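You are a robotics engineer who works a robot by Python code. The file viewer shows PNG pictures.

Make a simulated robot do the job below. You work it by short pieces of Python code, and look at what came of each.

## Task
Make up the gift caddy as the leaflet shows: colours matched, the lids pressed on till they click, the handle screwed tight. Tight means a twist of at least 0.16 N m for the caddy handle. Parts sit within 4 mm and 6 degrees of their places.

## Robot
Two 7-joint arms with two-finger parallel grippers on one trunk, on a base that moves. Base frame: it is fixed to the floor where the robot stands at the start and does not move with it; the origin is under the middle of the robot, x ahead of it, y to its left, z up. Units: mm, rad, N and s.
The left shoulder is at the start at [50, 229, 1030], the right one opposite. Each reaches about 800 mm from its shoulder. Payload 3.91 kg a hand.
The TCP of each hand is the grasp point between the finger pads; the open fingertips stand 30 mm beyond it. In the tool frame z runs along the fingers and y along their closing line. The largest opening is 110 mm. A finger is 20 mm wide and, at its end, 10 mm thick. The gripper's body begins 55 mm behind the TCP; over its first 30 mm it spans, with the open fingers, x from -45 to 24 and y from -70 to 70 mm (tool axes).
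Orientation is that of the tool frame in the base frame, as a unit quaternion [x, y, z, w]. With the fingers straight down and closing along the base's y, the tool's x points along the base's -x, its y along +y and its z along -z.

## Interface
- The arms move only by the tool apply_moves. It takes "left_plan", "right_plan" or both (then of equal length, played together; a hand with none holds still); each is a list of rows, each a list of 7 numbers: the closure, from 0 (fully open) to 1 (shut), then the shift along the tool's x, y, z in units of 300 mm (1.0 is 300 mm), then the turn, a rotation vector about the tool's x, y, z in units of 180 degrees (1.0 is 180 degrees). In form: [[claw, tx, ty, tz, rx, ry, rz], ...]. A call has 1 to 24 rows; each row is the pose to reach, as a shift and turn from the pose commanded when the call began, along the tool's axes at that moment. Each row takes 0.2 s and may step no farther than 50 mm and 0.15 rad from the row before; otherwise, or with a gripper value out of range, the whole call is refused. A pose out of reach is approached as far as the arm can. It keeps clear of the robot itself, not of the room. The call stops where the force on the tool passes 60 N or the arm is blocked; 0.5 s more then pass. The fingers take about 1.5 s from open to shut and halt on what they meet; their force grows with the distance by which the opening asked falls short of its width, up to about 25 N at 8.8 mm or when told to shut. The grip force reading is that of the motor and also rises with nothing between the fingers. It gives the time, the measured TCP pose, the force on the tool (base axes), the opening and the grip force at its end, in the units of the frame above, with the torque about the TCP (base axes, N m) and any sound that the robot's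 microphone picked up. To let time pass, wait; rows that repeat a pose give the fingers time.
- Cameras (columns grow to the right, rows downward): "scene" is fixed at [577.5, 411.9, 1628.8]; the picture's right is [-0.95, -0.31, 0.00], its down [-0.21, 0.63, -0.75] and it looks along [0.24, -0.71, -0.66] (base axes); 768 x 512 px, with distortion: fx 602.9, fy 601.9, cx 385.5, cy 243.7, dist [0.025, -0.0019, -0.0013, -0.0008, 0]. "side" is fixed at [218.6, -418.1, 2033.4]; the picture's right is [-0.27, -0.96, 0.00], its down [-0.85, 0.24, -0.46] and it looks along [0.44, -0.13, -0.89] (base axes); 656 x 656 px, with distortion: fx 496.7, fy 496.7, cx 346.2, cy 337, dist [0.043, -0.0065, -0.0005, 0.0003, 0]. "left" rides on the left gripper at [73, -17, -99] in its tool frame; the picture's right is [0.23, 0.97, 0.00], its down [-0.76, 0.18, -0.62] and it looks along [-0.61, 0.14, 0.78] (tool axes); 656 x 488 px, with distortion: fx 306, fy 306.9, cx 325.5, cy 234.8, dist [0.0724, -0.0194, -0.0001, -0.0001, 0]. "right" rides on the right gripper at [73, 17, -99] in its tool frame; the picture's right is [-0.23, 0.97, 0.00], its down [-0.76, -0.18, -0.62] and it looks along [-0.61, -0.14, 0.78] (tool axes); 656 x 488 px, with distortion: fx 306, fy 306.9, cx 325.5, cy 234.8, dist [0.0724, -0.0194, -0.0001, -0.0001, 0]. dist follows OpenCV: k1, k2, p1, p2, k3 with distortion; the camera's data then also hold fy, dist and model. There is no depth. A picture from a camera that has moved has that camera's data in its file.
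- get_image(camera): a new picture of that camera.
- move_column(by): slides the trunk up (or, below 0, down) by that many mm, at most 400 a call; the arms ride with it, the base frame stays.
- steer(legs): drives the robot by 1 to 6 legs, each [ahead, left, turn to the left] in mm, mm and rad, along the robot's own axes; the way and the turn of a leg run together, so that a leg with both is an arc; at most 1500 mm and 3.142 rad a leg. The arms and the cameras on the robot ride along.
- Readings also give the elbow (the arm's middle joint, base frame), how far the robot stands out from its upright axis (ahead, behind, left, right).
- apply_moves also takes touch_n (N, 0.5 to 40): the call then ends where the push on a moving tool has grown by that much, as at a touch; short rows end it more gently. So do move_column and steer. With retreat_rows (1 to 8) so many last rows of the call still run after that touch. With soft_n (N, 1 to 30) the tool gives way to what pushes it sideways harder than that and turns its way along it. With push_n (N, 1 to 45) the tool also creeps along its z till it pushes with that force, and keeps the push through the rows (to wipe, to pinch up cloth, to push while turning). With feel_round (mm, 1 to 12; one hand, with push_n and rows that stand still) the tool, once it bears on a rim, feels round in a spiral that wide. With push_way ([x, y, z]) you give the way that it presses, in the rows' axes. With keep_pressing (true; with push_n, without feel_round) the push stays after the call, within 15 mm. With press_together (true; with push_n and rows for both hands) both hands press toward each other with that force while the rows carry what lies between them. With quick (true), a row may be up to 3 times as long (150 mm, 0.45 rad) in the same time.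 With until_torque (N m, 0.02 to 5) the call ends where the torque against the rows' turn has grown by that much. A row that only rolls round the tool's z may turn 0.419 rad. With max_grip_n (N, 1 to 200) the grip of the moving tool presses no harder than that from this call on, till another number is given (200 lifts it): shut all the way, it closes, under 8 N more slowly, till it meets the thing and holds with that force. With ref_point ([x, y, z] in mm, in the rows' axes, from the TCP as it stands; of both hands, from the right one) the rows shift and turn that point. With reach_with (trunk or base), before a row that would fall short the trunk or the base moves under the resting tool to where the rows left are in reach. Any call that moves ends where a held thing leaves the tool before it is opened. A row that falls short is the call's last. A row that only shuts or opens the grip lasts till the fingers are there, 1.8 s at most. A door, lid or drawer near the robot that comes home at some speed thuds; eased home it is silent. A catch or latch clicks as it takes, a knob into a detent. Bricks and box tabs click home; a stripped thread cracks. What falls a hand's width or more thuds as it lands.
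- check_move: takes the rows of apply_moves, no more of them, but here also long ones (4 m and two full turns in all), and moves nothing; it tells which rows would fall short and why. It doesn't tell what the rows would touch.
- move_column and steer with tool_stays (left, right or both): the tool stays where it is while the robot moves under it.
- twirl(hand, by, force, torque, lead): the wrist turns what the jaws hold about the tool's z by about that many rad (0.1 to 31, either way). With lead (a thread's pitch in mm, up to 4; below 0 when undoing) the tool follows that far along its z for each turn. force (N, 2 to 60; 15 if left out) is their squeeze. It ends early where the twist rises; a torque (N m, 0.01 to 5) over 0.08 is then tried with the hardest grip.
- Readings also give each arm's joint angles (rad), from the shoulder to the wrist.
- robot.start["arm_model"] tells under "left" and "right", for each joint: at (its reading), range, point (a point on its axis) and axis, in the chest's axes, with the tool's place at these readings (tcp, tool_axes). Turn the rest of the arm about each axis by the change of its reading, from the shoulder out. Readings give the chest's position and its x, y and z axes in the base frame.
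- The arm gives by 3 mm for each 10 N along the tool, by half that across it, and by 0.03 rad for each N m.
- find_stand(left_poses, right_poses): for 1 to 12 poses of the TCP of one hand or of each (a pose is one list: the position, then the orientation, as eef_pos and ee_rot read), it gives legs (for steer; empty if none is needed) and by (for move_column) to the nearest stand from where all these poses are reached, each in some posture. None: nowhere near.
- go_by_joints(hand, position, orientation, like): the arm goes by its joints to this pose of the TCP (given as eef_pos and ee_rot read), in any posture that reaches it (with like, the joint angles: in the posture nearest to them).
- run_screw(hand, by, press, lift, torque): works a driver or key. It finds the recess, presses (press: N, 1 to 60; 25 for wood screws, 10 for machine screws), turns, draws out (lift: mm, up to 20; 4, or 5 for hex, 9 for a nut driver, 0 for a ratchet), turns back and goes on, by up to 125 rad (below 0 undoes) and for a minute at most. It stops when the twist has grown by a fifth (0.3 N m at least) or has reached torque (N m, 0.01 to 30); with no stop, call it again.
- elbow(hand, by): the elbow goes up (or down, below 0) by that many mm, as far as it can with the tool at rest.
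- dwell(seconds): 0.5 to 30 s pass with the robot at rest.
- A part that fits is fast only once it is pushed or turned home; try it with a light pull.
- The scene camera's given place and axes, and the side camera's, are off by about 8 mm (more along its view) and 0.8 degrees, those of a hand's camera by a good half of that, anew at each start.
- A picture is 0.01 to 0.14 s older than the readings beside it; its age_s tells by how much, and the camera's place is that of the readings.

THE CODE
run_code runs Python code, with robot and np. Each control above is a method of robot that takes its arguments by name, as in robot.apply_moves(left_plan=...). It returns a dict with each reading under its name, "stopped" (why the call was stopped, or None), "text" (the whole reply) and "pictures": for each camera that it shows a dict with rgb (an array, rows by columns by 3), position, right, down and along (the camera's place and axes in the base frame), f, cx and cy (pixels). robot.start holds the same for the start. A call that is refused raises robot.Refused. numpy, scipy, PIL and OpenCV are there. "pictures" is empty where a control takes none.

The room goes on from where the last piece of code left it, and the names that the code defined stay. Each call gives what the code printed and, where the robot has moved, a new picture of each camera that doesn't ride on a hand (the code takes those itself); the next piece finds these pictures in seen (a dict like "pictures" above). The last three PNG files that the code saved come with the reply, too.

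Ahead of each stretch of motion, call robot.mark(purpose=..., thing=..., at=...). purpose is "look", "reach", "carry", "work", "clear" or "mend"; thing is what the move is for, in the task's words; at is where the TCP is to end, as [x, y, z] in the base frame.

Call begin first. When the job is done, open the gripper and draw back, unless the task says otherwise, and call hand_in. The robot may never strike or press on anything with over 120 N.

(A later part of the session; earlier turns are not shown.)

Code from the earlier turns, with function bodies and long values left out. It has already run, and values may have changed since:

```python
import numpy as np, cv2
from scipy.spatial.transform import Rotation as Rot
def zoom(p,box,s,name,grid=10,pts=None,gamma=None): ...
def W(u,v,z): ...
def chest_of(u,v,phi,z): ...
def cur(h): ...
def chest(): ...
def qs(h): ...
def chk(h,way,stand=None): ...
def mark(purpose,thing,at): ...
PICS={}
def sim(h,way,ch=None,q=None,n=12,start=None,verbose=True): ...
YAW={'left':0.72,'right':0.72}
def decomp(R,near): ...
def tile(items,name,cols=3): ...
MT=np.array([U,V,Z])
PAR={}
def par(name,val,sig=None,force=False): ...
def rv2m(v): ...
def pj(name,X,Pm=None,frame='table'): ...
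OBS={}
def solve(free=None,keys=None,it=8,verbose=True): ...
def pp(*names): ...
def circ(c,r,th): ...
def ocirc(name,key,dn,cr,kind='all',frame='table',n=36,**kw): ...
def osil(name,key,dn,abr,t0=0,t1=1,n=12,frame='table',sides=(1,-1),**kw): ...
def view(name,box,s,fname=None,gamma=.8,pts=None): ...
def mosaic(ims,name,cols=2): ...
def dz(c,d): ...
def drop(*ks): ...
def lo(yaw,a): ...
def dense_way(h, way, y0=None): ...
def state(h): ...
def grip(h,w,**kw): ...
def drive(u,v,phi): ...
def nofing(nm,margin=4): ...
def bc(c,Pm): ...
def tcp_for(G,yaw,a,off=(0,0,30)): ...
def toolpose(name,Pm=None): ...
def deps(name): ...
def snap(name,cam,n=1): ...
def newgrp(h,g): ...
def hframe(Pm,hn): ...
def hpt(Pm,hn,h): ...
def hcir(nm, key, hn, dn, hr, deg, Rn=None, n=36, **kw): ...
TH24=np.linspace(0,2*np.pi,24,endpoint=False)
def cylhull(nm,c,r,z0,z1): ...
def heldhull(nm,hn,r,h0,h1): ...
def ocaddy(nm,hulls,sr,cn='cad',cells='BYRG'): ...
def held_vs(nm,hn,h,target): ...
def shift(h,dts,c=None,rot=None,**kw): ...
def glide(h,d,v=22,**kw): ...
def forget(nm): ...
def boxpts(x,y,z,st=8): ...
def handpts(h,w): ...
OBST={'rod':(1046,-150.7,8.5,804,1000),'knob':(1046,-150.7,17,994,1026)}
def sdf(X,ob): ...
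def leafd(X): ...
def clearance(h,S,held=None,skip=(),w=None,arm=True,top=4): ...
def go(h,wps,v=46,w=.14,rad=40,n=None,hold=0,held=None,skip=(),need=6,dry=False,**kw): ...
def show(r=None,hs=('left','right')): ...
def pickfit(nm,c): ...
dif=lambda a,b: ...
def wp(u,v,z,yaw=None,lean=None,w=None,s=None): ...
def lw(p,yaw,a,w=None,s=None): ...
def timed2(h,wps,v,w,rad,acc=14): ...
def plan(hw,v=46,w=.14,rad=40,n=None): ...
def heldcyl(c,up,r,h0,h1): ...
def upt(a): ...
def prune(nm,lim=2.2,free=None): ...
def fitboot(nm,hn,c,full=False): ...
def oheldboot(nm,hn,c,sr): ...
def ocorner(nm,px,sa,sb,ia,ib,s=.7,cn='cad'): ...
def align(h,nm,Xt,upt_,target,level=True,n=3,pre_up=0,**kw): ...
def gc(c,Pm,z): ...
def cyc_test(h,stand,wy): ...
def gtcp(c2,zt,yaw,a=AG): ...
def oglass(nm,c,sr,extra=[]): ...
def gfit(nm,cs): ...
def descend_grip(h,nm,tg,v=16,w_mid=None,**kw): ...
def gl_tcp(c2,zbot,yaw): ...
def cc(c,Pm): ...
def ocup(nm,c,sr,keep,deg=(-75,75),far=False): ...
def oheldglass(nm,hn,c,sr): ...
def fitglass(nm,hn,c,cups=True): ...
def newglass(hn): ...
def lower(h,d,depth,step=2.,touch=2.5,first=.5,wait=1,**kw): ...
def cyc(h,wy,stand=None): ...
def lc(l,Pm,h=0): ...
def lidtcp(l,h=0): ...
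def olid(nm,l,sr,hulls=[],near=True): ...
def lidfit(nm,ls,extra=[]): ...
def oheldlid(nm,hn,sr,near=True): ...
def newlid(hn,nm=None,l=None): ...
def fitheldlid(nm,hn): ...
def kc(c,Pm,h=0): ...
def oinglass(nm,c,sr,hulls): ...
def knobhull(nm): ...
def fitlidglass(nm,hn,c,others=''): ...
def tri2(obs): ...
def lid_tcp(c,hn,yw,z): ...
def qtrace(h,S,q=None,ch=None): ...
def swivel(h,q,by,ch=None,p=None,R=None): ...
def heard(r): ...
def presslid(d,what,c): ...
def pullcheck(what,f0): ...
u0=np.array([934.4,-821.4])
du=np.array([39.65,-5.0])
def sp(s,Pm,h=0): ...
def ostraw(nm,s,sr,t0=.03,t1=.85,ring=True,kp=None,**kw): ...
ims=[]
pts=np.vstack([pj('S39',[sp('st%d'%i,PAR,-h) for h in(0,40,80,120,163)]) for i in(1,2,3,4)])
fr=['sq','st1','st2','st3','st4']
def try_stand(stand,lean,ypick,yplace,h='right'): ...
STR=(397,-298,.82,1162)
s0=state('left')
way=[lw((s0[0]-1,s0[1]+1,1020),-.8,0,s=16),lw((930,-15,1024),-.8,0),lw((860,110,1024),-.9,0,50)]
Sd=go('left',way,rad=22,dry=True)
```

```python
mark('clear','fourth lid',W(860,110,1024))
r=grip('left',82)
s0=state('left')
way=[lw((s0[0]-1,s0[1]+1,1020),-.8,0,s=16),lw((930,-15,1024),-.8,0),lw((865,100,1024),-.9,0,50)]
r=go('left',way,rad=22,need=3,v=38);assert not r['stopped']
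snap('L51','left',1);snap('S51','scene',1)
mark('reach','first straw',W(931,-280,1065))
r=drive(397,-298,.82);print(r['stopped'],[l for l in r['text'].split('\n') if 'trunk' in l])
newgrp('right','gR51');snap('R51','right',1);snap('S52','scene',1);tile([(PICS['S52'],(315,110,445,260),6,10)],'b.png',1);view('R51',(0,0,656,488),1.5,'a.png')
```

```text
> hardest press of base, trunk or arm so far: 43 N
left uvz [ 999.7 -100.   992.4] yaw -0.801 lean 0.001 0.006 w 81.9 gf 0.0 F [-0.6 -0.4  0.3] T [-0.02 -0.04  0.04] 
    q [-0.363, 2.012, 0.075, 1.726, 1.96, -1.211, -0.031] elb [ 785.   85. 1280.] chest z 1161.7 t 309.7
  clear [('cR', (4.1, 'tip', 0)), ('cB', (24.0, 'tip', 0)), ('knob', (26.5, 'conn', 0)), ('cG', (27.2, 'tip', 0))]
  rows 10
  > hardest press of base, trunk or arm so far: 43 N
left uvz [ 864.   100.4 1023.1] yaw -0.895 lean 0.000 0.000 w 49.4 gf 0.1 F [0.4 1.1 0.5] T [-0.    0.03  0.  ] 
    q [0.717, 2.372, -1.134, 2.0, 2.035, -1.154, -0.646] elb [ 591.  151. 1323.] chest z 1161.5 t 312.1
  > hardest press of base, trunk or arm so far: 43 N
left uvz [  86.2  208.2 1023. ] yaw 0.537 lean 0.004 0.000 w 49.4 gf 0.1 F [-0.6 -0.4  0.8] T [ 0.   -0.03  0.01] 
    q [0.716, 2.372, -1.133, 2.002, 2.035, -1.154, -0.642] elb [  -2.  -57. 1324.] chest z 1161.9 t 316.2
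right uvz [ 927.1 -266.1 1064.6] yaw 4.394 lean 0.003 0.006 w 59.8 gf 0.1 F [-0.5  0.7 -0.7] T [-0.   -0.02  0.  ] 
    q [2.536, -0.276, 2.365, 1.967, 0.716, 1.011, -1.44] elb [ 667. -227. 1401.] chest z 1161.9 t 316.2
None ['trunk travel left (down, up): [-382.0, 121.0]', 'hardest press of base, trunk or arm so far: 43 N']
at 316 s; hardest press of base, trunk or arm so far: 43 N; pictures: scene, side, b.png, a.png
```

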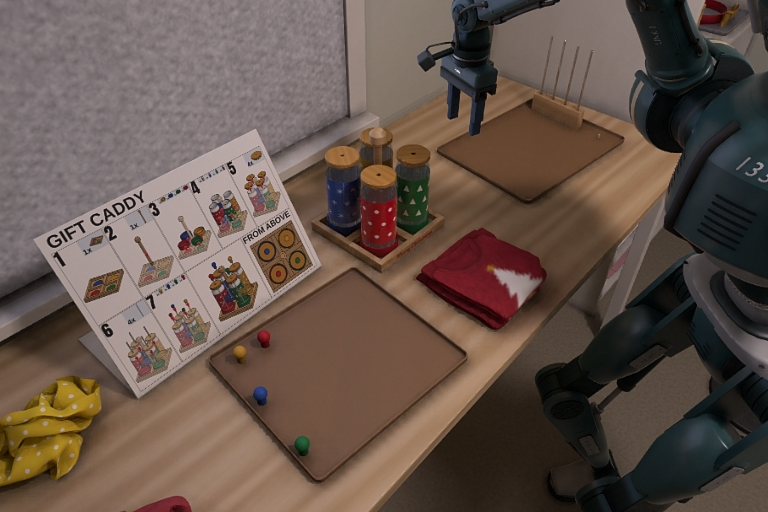

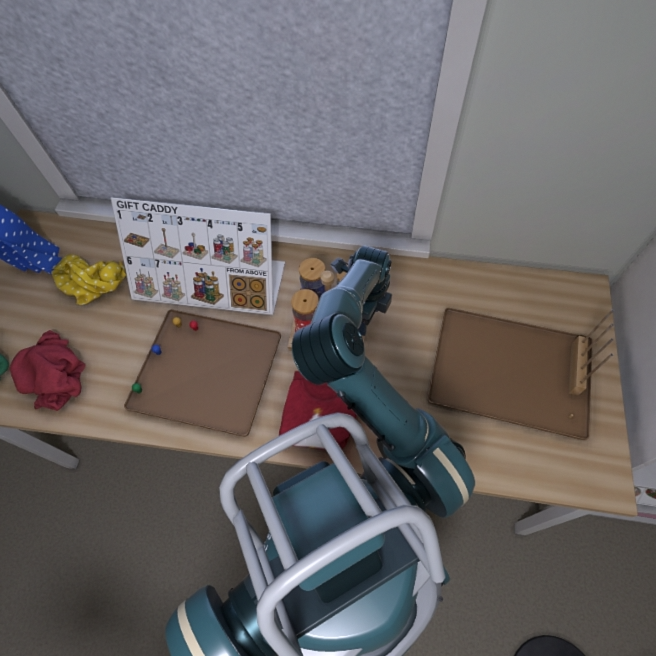

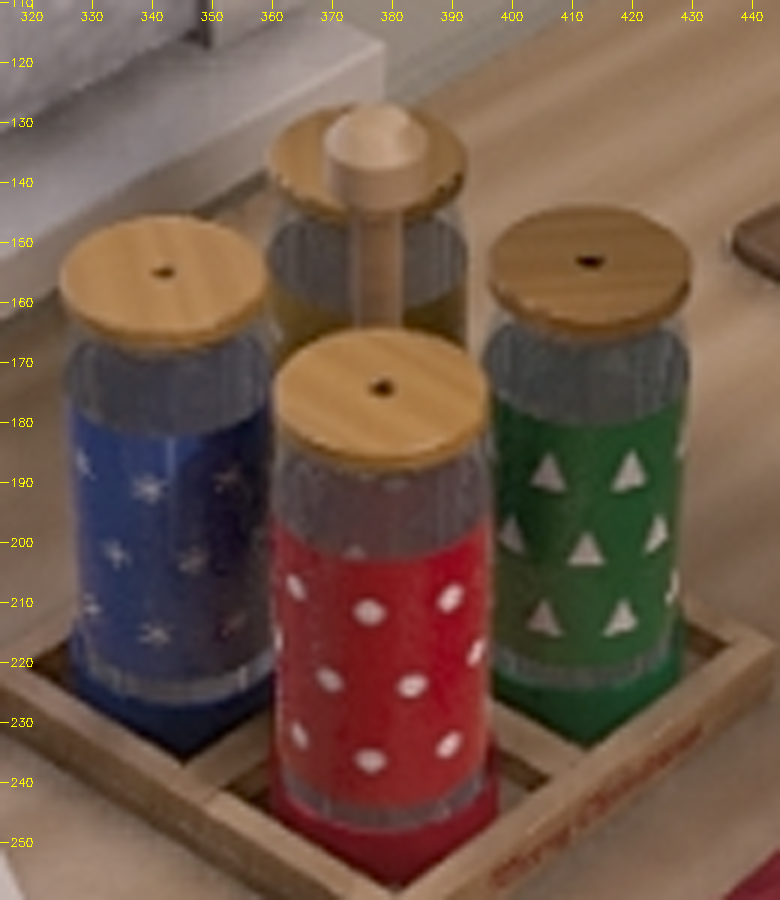

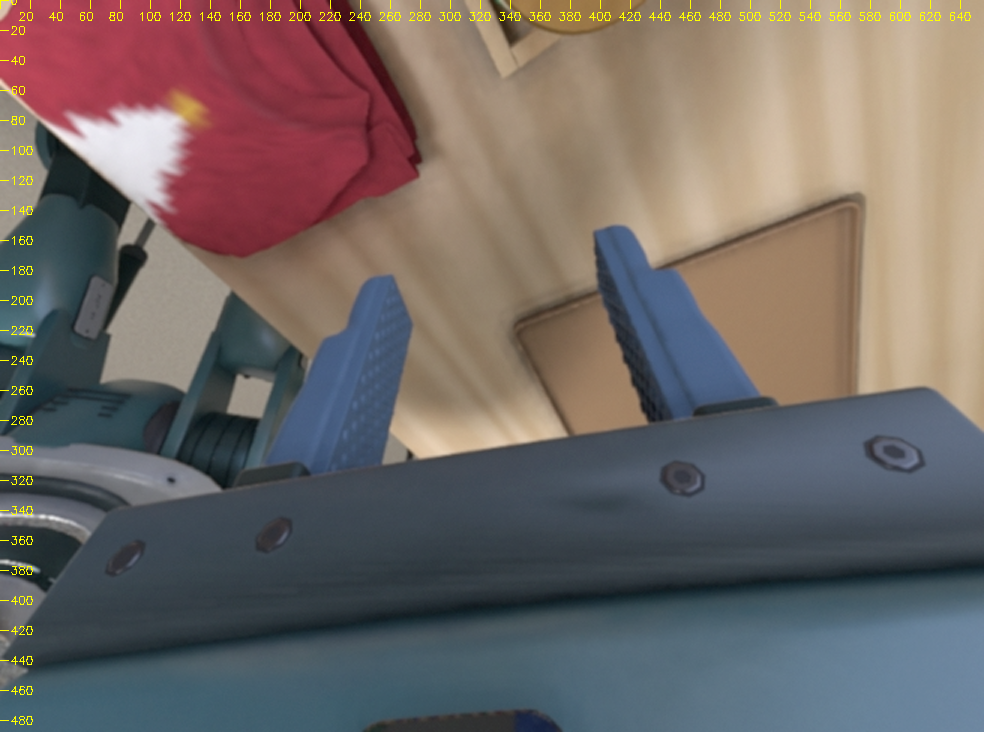

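```python
for i in (1,2,3,4): OBST['s%d'%i]=(*PAR['st%d'%i][:2],3.5,783,998)
AS=-.2;YP=2.5
def stcp(s,yaw=YP): return tcp_for(sp(s,PAR,-13),yaw,AS,(0,0,17))
tg_=stcp('st4')
way=[lw((935,-560,1085),3.3,AS/2,40),lw(dz(tg_,85)+[0,10,0],YP,AS,28),lw(dz(tg_,44),YP,AS,28,s=14)]
Sd=go('right',way,rad=35,dry=True);qtrace('right',Sd['right'])
mark('reach','first straw',W(*tg_))
r=go('right',way,rad=35);assert not r['stopped']
newgrp('right','gR52');snap('R52','right',1)
pts=np.vstack([pj('R52',[sp('st%d'%i,PAR,-h) for h in(0,40,80,120,163)]) for i in(1,2,3,4)]);zoom(PICS['R52'],(0,0,656,488),1.5,'a.png',pts=pts,grid=20);
```

```text
clear [('s4', (19.7, 'tip', 18)), ('s3', (27.1, 'tip', 18)), ('s2', (60.2, 'tip', 18)), ('wall', (66.7, 'cam', 18))]
  rows 19
  qmin [ 2.54 -0.26  1.2   1.39  0.71  0.94 -1.43] qmax [ 2.74  0.86  2.33  2.1   0.88  1.07 -0.77] elb [ 829. -525. 1338.]
  clear [('s4', (19.7, 'tip', 18)), ('s3', (27.1, 'tip', 18)), ('s2', (60.2, 'tip', 18)), ('wall', (66.7, 'cam', 18))]
  rows 19
  > hardest press of base, trunk or arm so far: 43 N
right uvz [ 932.9 -818.6 1043.8] yaw 2.497 lean -0.160 0.118 w 28.7 gf 0.1 F [0.3 0.1 0. ] T [0. 0. 0.] 
    q [2.691, 0.869, 1.216, 1.391, 0.932, 1.037, -0.808] elb [ 835. -525. 1333.] chest z 1162.2 t 320.5
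at 320 s; hardest press of base, trunk or arm so far: 43 N; pictures: scene, side, a.png
```

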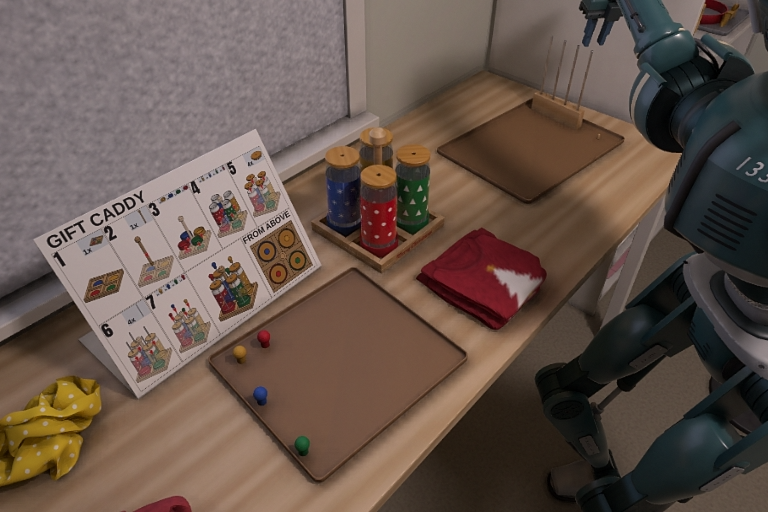

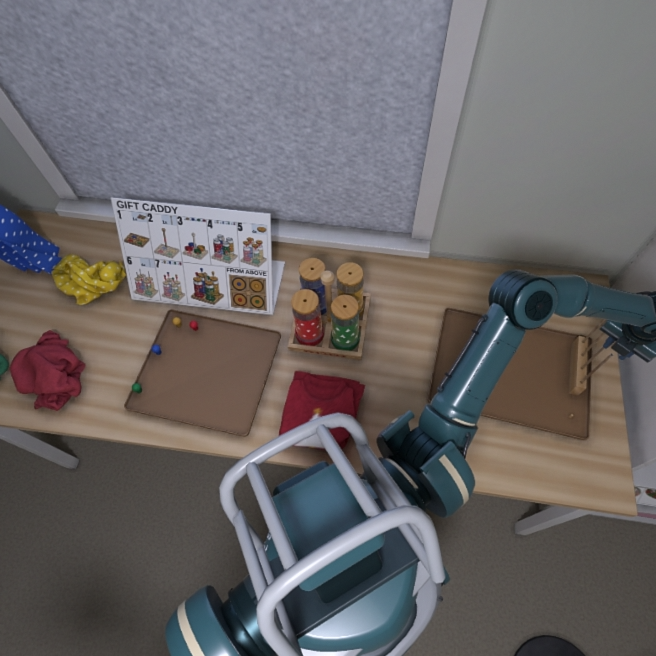

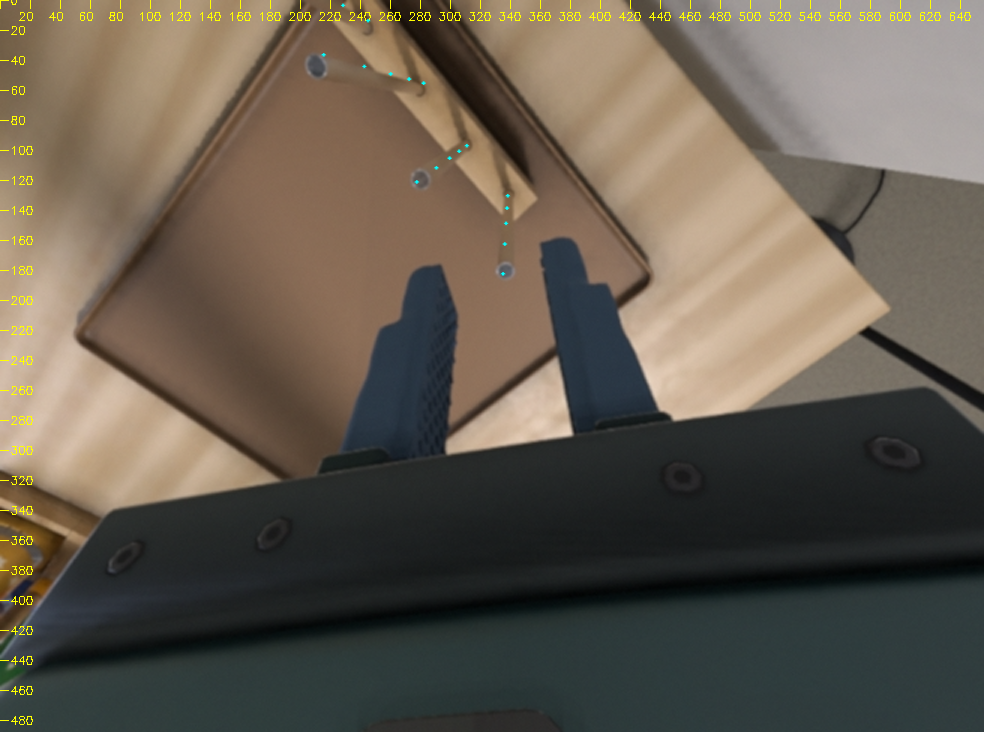

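```python
def ringc(nm,px,rad):
    im=PICS[nm]['rgb'].astype(float);c=np.array(px,float)
    f=(im[...,2]+2)/(im[...,0]+2)   # blue/red: the steel end is grey, the rest is warm
    for it in range(8):
        x0,y0=int(c[0]),int(c[1]);R_=int(rad*2+4);Y,X=np.mgrid[max(y0-R_,0):y0+R_+1,max(x0-R_,0):x0+R_+1];F=f[Y,X];dd=np.hypot(X-c[0],Y-c[1])
        bg=np.median(F[dd>rad*1.6]);fg=np.percentile(F[dd<rad*1.3],75);w=np.clip((F-bg-.25*(fg-bg))/(.5*(fg-bg)),0,1)*(dd<rad*(1.9 if it<4 else 1.45))
        c=np.array([(w*X).sum(),(w*Y).sum()])/w.sum()
    return c,np.sqrt(w.sum()/np.pi)
def otop(nm,s,seed=None,f=None):
    f=f or (lambda Pm:sp(s,Pm));X=f(PAR);q=pj(nm,X);rad=np.linalg.norm(pj(nm,circ(X,3,TH24))-q,axis=1).mean()
    c,rr=ringc(nm,q if seed is None else seed,rad);print(s,'pred',q.round(1),round(rad,1),'found',c.round(1),round(rr,1))
    OBS[(nm,s+'c')]=(deps(nm)+[s,'sq'],lambda Pm:(pj(nm,f(Pm),Pm)-c)/.35);return c
def strawfit(nm,ss,seeds={},free=None):
    for s in ss: otop(nm,s,seeds.get(s))
    fr=['pose_'+nm,PICS[nm]['grp']]+list(ss if free is None else free);solve(free=fr,verbose=False)
    for sr in (2.5,1.5):
        for s in ss: ostraw(nm,s,sr,.12,.9,ring=False,s=.5)
        solve(free=fr,verbose=sr<2)
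    print(prune(nm,2.5,fr));pp(*fr[1:])
def ostraw(nm,st,sr,t0=.03,t1=.85,ring=False,**kw):
    osil(nm,st+'s',[st,'sq'],lambda Pm:(sp(st,Pm),sp(st,Pm,-163),Pm['sq'][1]),t0,t1,n=16,search=sr,minc=1.2,keep=nofing(nm),**kw)
strawfit('R52',['st4','st3','st2'],{'st2':(211,43.5)})
view('R52',(190,20,390,210),5,'a.png',pts=np.vstack([pj('R52',[sp('st%d'%i,PAR,-h) for h in(0,163)]) for i in(2,3,4)]));
```

```text
st4 pred [334.9 182. ] 5.7 found [336.6 180. ] 5.8
st3 pred [277.4 120.8] 6.6 found [280. 119.] 7.2
st2 pred [215.3  36. ] 8.0 found [210.8  43.5] 7.8
rms 0.81 worst [(('R3', 'st4s-'), np.float64(1.2)), (('R3', 'st4s+'), np.float64(1.2)), (('R52', 'st3s+'), np.float64(1.0)), (('R30', 'st4s+'), np.float64(1.0)), (('R30', 'st3s+'), np.float64(1.0)), (('R30', 'st2s+'), np.float64(1.0))]
[]
gR52 [0.23 0.98 0.67] +- [0.56 0.57 0.67]
st4 [ 934.57 -821.3    -2.56    0.94] +- [0.03 0.03 0.85 1.13]
st3 [ 974.63 -825.71    4.31    6.39] +- [0.05 0.05 1.1  1.34]
st2 [1014.15 -830.34    0.65   -0.46] +- [0.12 0.16 1.65 1.91]
at 320 s; hardest press of base, trunk or arm so far: 43 N; pictures: a.png
```

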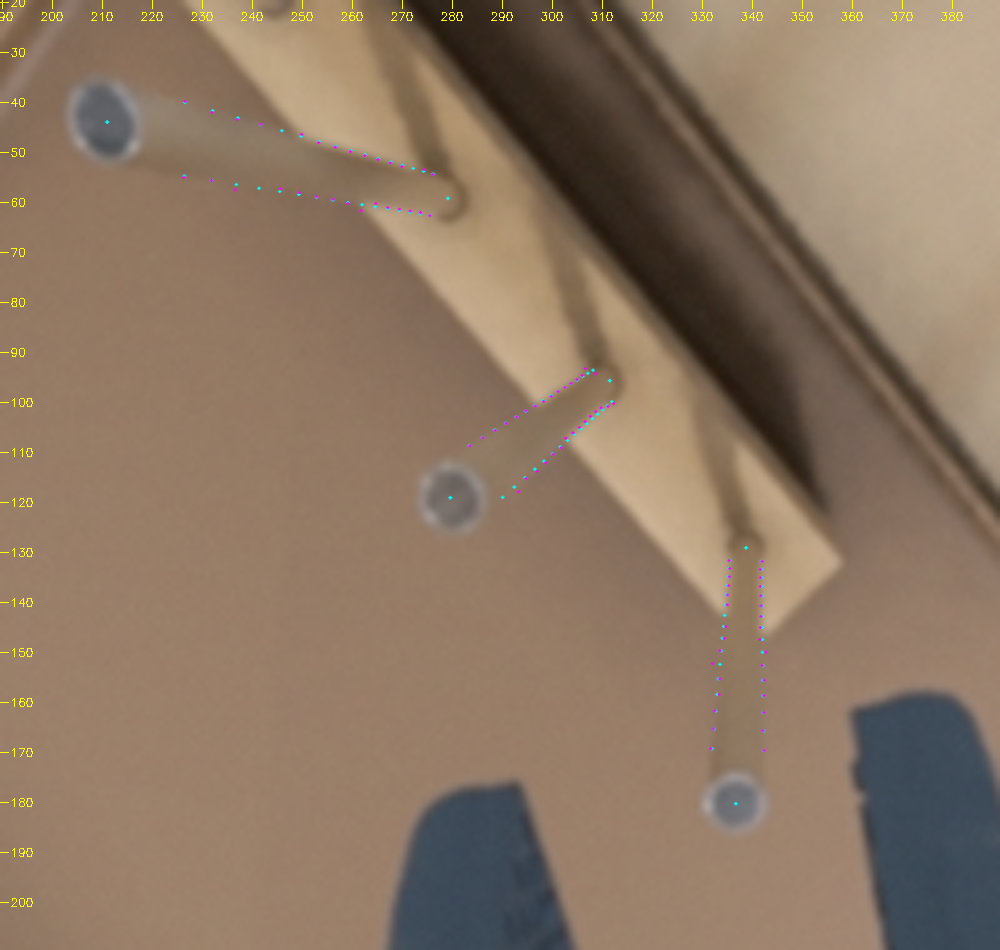

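```python
tg_=stcp('st4')
r=descend_grip('right','R52',tg_,v=12,w_mid=18)
snap('R53','right',1);zoom(PICS['R53'],(250,90,410,270),5,'a.png',pts=pj('R53',[sp('st4',PAR,-h) for h in(0,26,80,163)]));
t,R=toolpose('R53');print(R.T@(sp('st4',PAR)-t),R.T@(sp('st4',PAR,-26)-t))
```

```text
> hardest press of base, trunk or arm so far: 43 N
right uvz [ 931.6 -820.2  999.1] yaw 2.500 lean -0.160 0.117 w 4.8 gf 25.0 F [ 0.5 -0.4 -0.1] T [-0.05  0.01  0.02] 
    q [2.634, 0.941, 1.281, 1.415, 1.014, 0.967, -0.867] elb [ 848. -529. 1309.] chest z 1162.0 t 322.3
[3.49552607 0.66620061 3.33827771] [-1.59424147  0.68251176 28.83531718]
at 322 s; hardest press of base, trunk or arm so far: 43 N; pictures: scene, side, a.png
```

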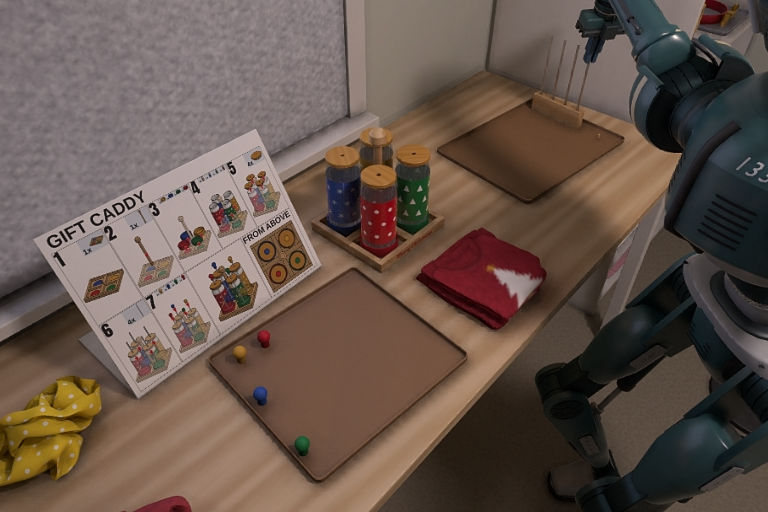

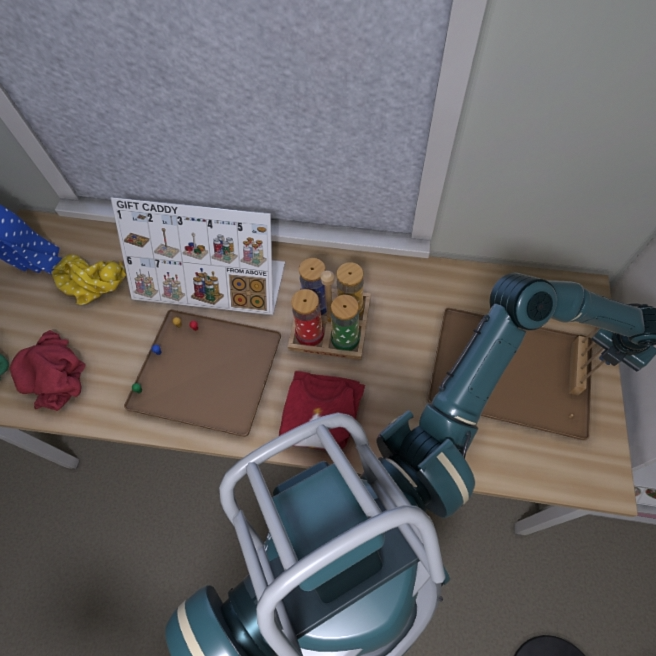

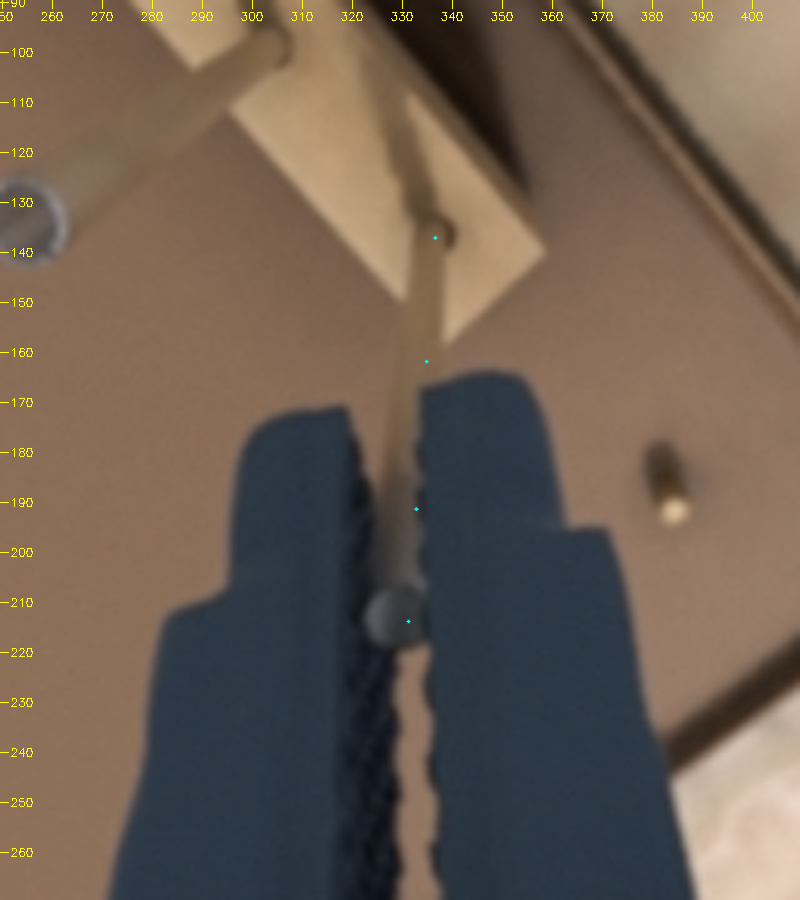

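```python
del OBST['s4']
s0=state('right')
mark('carry','first straw',W(1095,-102,1190))
r=go('right',[wp(s0[0],s0[1],s0[2]+72,s=16)],need=3);print(r['stopped'])
snap('R54','right',1);snap('S54','scene',1);snap('D54','side',1)
tile([(PICS['R54'],(290,100,380,230),6,10),(PICS['S54'],(550,10,630,130),6.5,10)],'a.png',2)
```

```text
clear [('s3', (20.7, 'tip', 1)), ('s2', (60.8, 'tip', 0)), ('wall', (65.3, 'cam', 5)), ('s1', (101.4, 'tip', 1))]
  rows 6
  > hardest press of base, trunk or arm so far: 43 N
right uvz [ 930.3 -819.5 1072.1] yaw 2.498 lean -0.160 0.116 w 4.8 gf 24.5 F [ 0.2  0.2 -0.3] T [-0.01 -0.    0.02] 
    q [2.648, 0.85, 1.157, 1.372, 0.972, 1.136, -0.82] elb [ 837. -515. 1336.] chest z 1162.0 t 323.9
None
at 324 s; hardest press of base, trunk or arm so far: 43 N; pictures: scene, side, a.png
```

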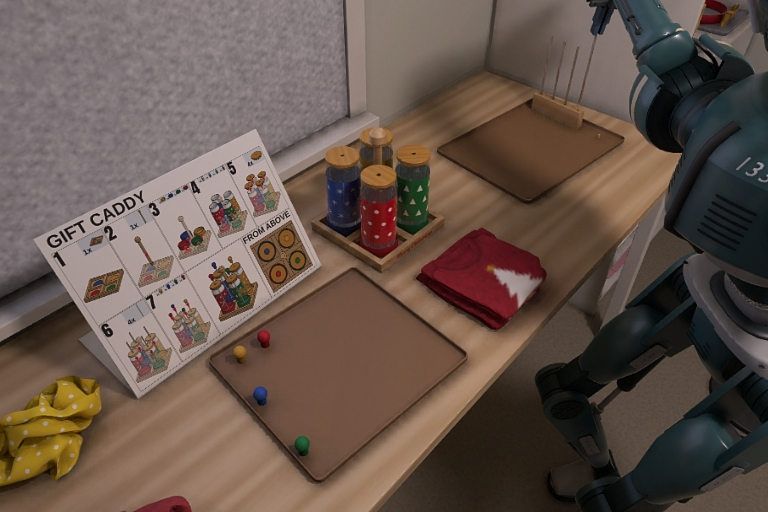

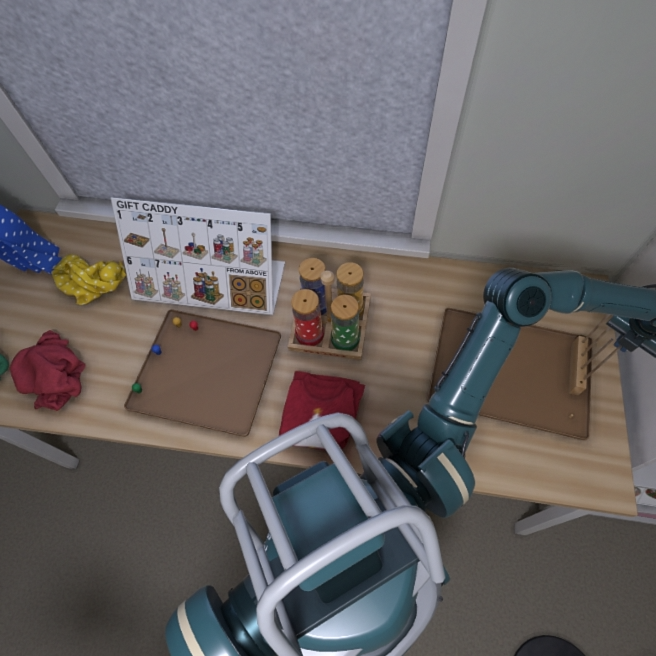

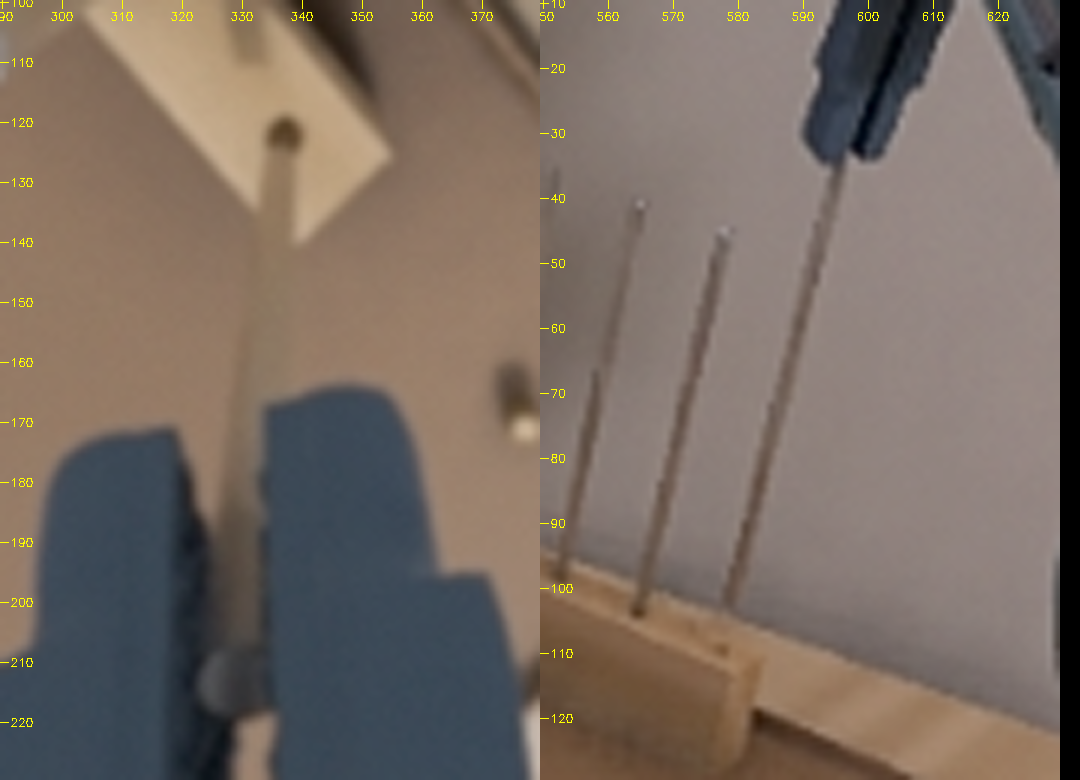

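```python
snap('S54','scene',4)
t,R=toolpose('R54');top=np.array([3.5,0,3.3]);dn=np.array([-np.sin(.197),0,np.cos(.197)])
print([(L_,pj('S54',t+R@(top+L_*dn)).round(1).tolist(),round((t+R@(top+L_*dn))[2],1)) for L_ in(190,200,210,220,230)],pj('S54',sp('st4',PAR,-164)))
print([(L_,pj('R54',top+L_*dn,None,'tool').round(1).tolist()) for L_ in(0,100,200,210,220,230)])
im=PICS['S54']['rgb'].astype(float)
for y in range(96,112): print(y,im[y,573:585,2].astype(int),im[y,573:585,0].astype(int))
tile([(PICS['R54'],(325,112,350,140),18,5),(PICS['S54'],(566,90,592,118),18,5)],'a.png',2)
```

```text
[(190, [581.0, 93.6], np.float64(879.4)), (200, [580.1, 97.1], np.float64(869.4)), (210, [579.2, 100.5], np.float64(859.4)), (220, [578.3, 104.0], np.float64(849.4)), (230, [577.5, 107.3], np.float64(839.4))] [577.07465447 109.22438839]
[(0, [329.6, 214.2]), (100, [334.3, 154.5]), (200, [336.3, 130.1]), (210, [336.4, 128.5]), (220, [336.5, 126.9]), (230, [336.6, 125.4])]
96 [90 92 90 91 91 92 83 52 59 85 91 93] [106 108 107 107 108 111 106  80  88 108 110 110]
97 [83 87 87 88 90 90 57 52 59 83 89 90] [ 97 102 102 104 106 109  82  81  87 106 107 107]
98 [82 82 82 84 84 89 54 55 64 85 89 90] [ 96  97  97  99 100 109  80  85  91 107 106 106]
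99 [82 82 81 83 83 79 52 58 74 85 87 88] [ 96  96  96  97  99 101  80  88 100 105 103 104]
100 [79 80 81 82 82 59 50 63 79 81 84 86] [ 93  94  95  97  99  82  79  93 103  99 100 101]
101 [71 73 77 81 81 56 50 66 80 83 85 86] [ 88  89  92  96  98  79  79  94 102 100 100 100]
102 [70 66 67 70 73 57 52 71 79 79 80 83] [97 90 87 88 92 79 79 95 98 94 95 97]
103 [90 78 76 71 66 65 59 71 77 79 81 81] [131 115 108 100  92  89  84  93  94  94  95  95]
104 [86 88 88 81 74 79 67 64 70 74 77 79] [138 138 134 123 112 114  98  89  90  91  93  93]
105 [65 76 75 73 73 78 78 74 64 65 68 70] [124 133 131 127 123 126 121 112  95  91  90  88]
106 [52 64 66 67 67 69 75 81 85 86 73 63] [114 126 127 127 125 126 130 131 131 127 107  91]
107 [53 61 63 71 70 69 75 77 78 82 87 94] [118 126 128 135 133 131 135 136 134 135 136 137]
108 [66 61 62 69 70 71 71 76 76 79 82 85] [133 128 130 135 135 136 136 140 138 138 139 140]
109 [74 68 62 56 46 47 67 73 75 77 82 84] [141 136 129 123 111 112 133 141 142 142 144 143]
110 [78 78 72 64 50 42 67 67 67 73 78 80] [141 143 137 129 113 107 135 137 137 142 144 143]
111 [55 63 77 78 74 69 72 68 66 64 66 68] [114 124 139 141 137 134 141 139 138 136 135 134]
at 324 s; hardest press of base, trunk or arm so far: 43 N; pictures: a.png
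```

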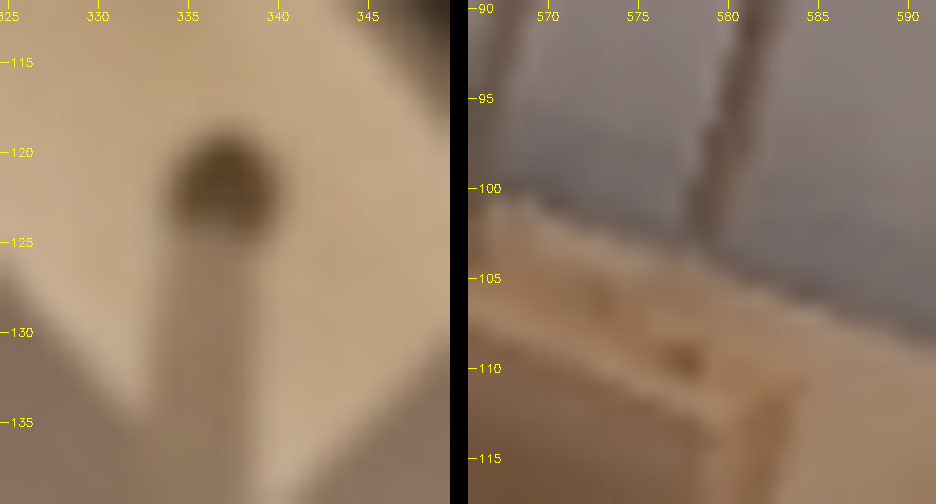

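```python
SL=215.
def newstraw(hn,nm,st):
    t,R=toolpose(nm);x=R.T@(sp(st,PAR)-t);x[1]=0;u_=R.T@np.r_[PAR[st][2:]/1000,1]
    par(hn,np.r_[x,0,-np.arcsin(u_[0])*1000],[.7,.15,.7,4,8],True)
def oheldstraw(nm,hn,sr,tip=True):
    kp=nofing(nm,2)
    osil(nm,'hs',[hn],lambda Pm:(hpt(Pm,hn,-SL),hpt(Pm,hn,0),3.),.02,.6,n=16,frame='tool',search=sr,minc=2,keep=kp,s=.4)
    if tip: hcir(nm,'ht',hn,[],lambda Pm:(-SL,3.),(-50,50),search=sr,minc=2.5,keep=kp,s=.3)
def fitstraw(nm,hn,tip=True):
    for sr in (2.5,1.5,1.2): oheldstraw(nm,hn,sr,tip);solve(free=[hn],verbose=sr<1.3)
    pp(hn);print('tip',hpt(PAR,hn,-SL).round(2),pj(nm,hpt(PAR,hn,-SL),None,'tool').round(2))
newstraw('hs1','R53','st4');print(PAR['hs1']);fitstraw('R54','hs1');view('R54',(318,112,352,175),14,'a.png')
par('lz',[971.3],1,True)
def held_pose(hn,h,target,yaw,a):
    # tool position and lean that put held point h on target with the held axis upright
    R=MT@lo(yaw,a).as_matrix();up=R@hframe(PAR,hn)[3];R2=rv2m(np.cross(up,[0,0,1.]))@R
    y,lu,lv=decomp(Rot.from_matrix(MT.T@R2),yaw)
    return np.array(target)-R2@hpt(PAR,hn,h),y,(lu,lv)
def heldrod(hn): return np.vstack([hpt(PAR,hn,-h)+3*np.array([np.cos(a),np.sin(a),0]) for h in np.linspace(30,SL,20) for a in(0,1.57,3.14,4.71)])
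pl,yw,ln=held_pose('hs1',-SL,np.r_[PAR['KB'],971.3+9],3.6,AS);print(pl,yw,ln)
s0=state('right')
way=[lw((s0[0]+5,s0[1]+40,1105),2.5,AS),lw((1040,-520,1205),3.1,AS),wp(pl[0]+6,-260,pl[2]+20,yw,ln),wp(*dz(pl,18),yw,ln,s=22),wp(*pl,yw,ln,s=7)]
Sd=go('right',way,held=heldrod('hs1'),rad=35,dry=True);qtrace('right',Sd['right'])
```

```text
[   3.49552607    0.            3.33827771    0.         -197.03268066]
rms 1.04 worst [(('R54', 'ht'), np.float64(1.3)), (('R54', 'hs+'), np.float64(1.1)), (('R54', 'hs-'), np.float64(0.6))]
hs1 [   3.73   -0.07    3.44    2.06 -195.39] +- [0.53 0.13 0.69 0.9  2.58]
tip [-38.01  -0.51 214.35] [335.84 127.16]
[1091.13484918 -103.83352408 1197.95243366] 3.6002051212793624 (np.float64(-0.1761143668683501), np.float64(-0.08465645191644784))
  clear [('cB', (7.7, 'held', 24)), ('cY', (26.5, 'held', 19)), ('knob', (31.2, 'held', 20)), ('s3', (33.3, 'held', 0))]
  rows 25
  qmin [ 2.08 -0.07  1.17  0.64  0.89  1.14 -0.83] qmax [ 2.63  0.82  1.88  1.58  1.08  1.63 -0.19] elb [ 780. -206. 1308.]
at 324 s; hardest press of base, trunk or arm so far: 43 N; pictures: scene, side, a.png
```

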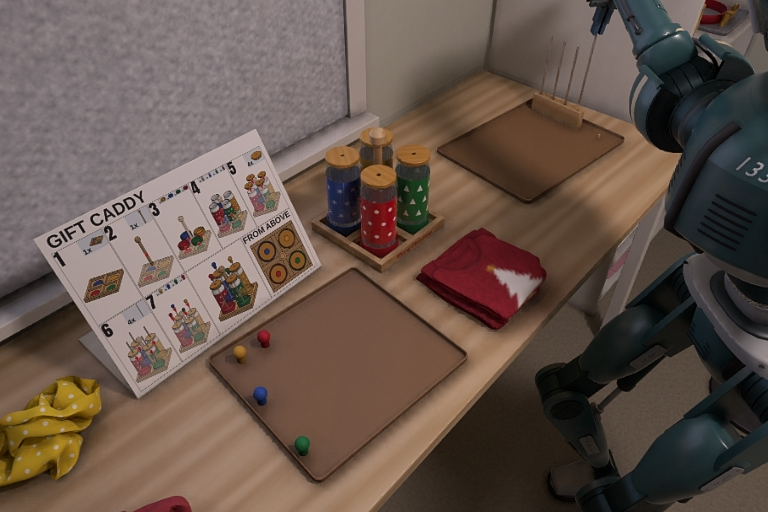

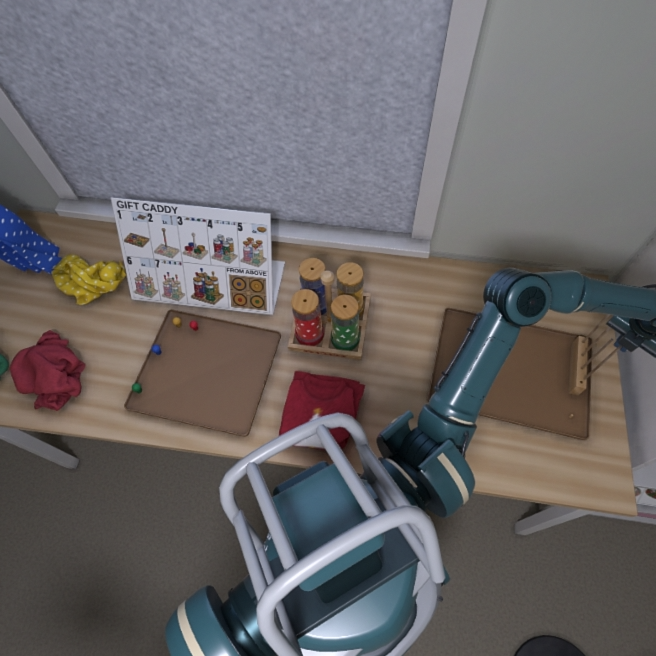

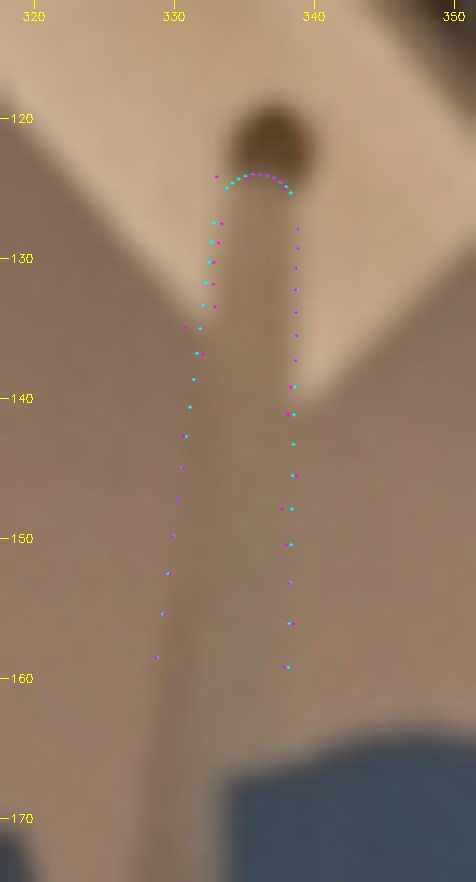

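```python
pl,yw,ln=held_pose('hs1',-SL,np.r_[PAR['KB'],971.3+8],3.6,AS)
way=[lw((s0[0]+5,s0[1]+40,1105),2.5,AS),lw((1030,-520,1200),3.1,AS),wp(pl[0]+2,-280,pl[2]+16,yw,ln),wp(*dz(pl,13),yw,ln,s=22),wp(*pl,yw,ln,s=6)]
r=go('right',way,held=heldrod('hs1'),rad=30,v=42,need=5);print(r['stopped'])
newgrp('right','gR55');snap('R55','right',2);snap('S55','scene',2)
tile([(PICS['R55'],(270,70,400,200),4.5,10),(PICS['S55'],(315,110,375,180),8,10)],'a.png',2);view('R55',(0,0,656,488),1.5,'b.png')
```

```text
clear [('cB', (6.7, 'held', 25)), ('cY', (20.8, 'held', 20)), ('knob', (29.9, 'held', 21)), ('s3', (33.3, 'held', 0))]
  rows 26
  > hardest press of base, trunk or arm so far: 43 N
right uvz [1090.8 -105.1 1194.4] yaw 3.601 lean -0.177 -0.080 w 4.8 gf 24.9 F [-0.7  0.3 -0.3] T [-0.01 -0.    0.03] 
    q [2.063, -0.084, 1.834, 0.719, 1.126, 1.609, -0.232] elb [ 776. -200. 1303.] chest z 1162.0 t 330.2
None
at 330 s; hardest press of base, trunk or arm so far: 43 N; pictures: scene, side, a.png, b.png
```

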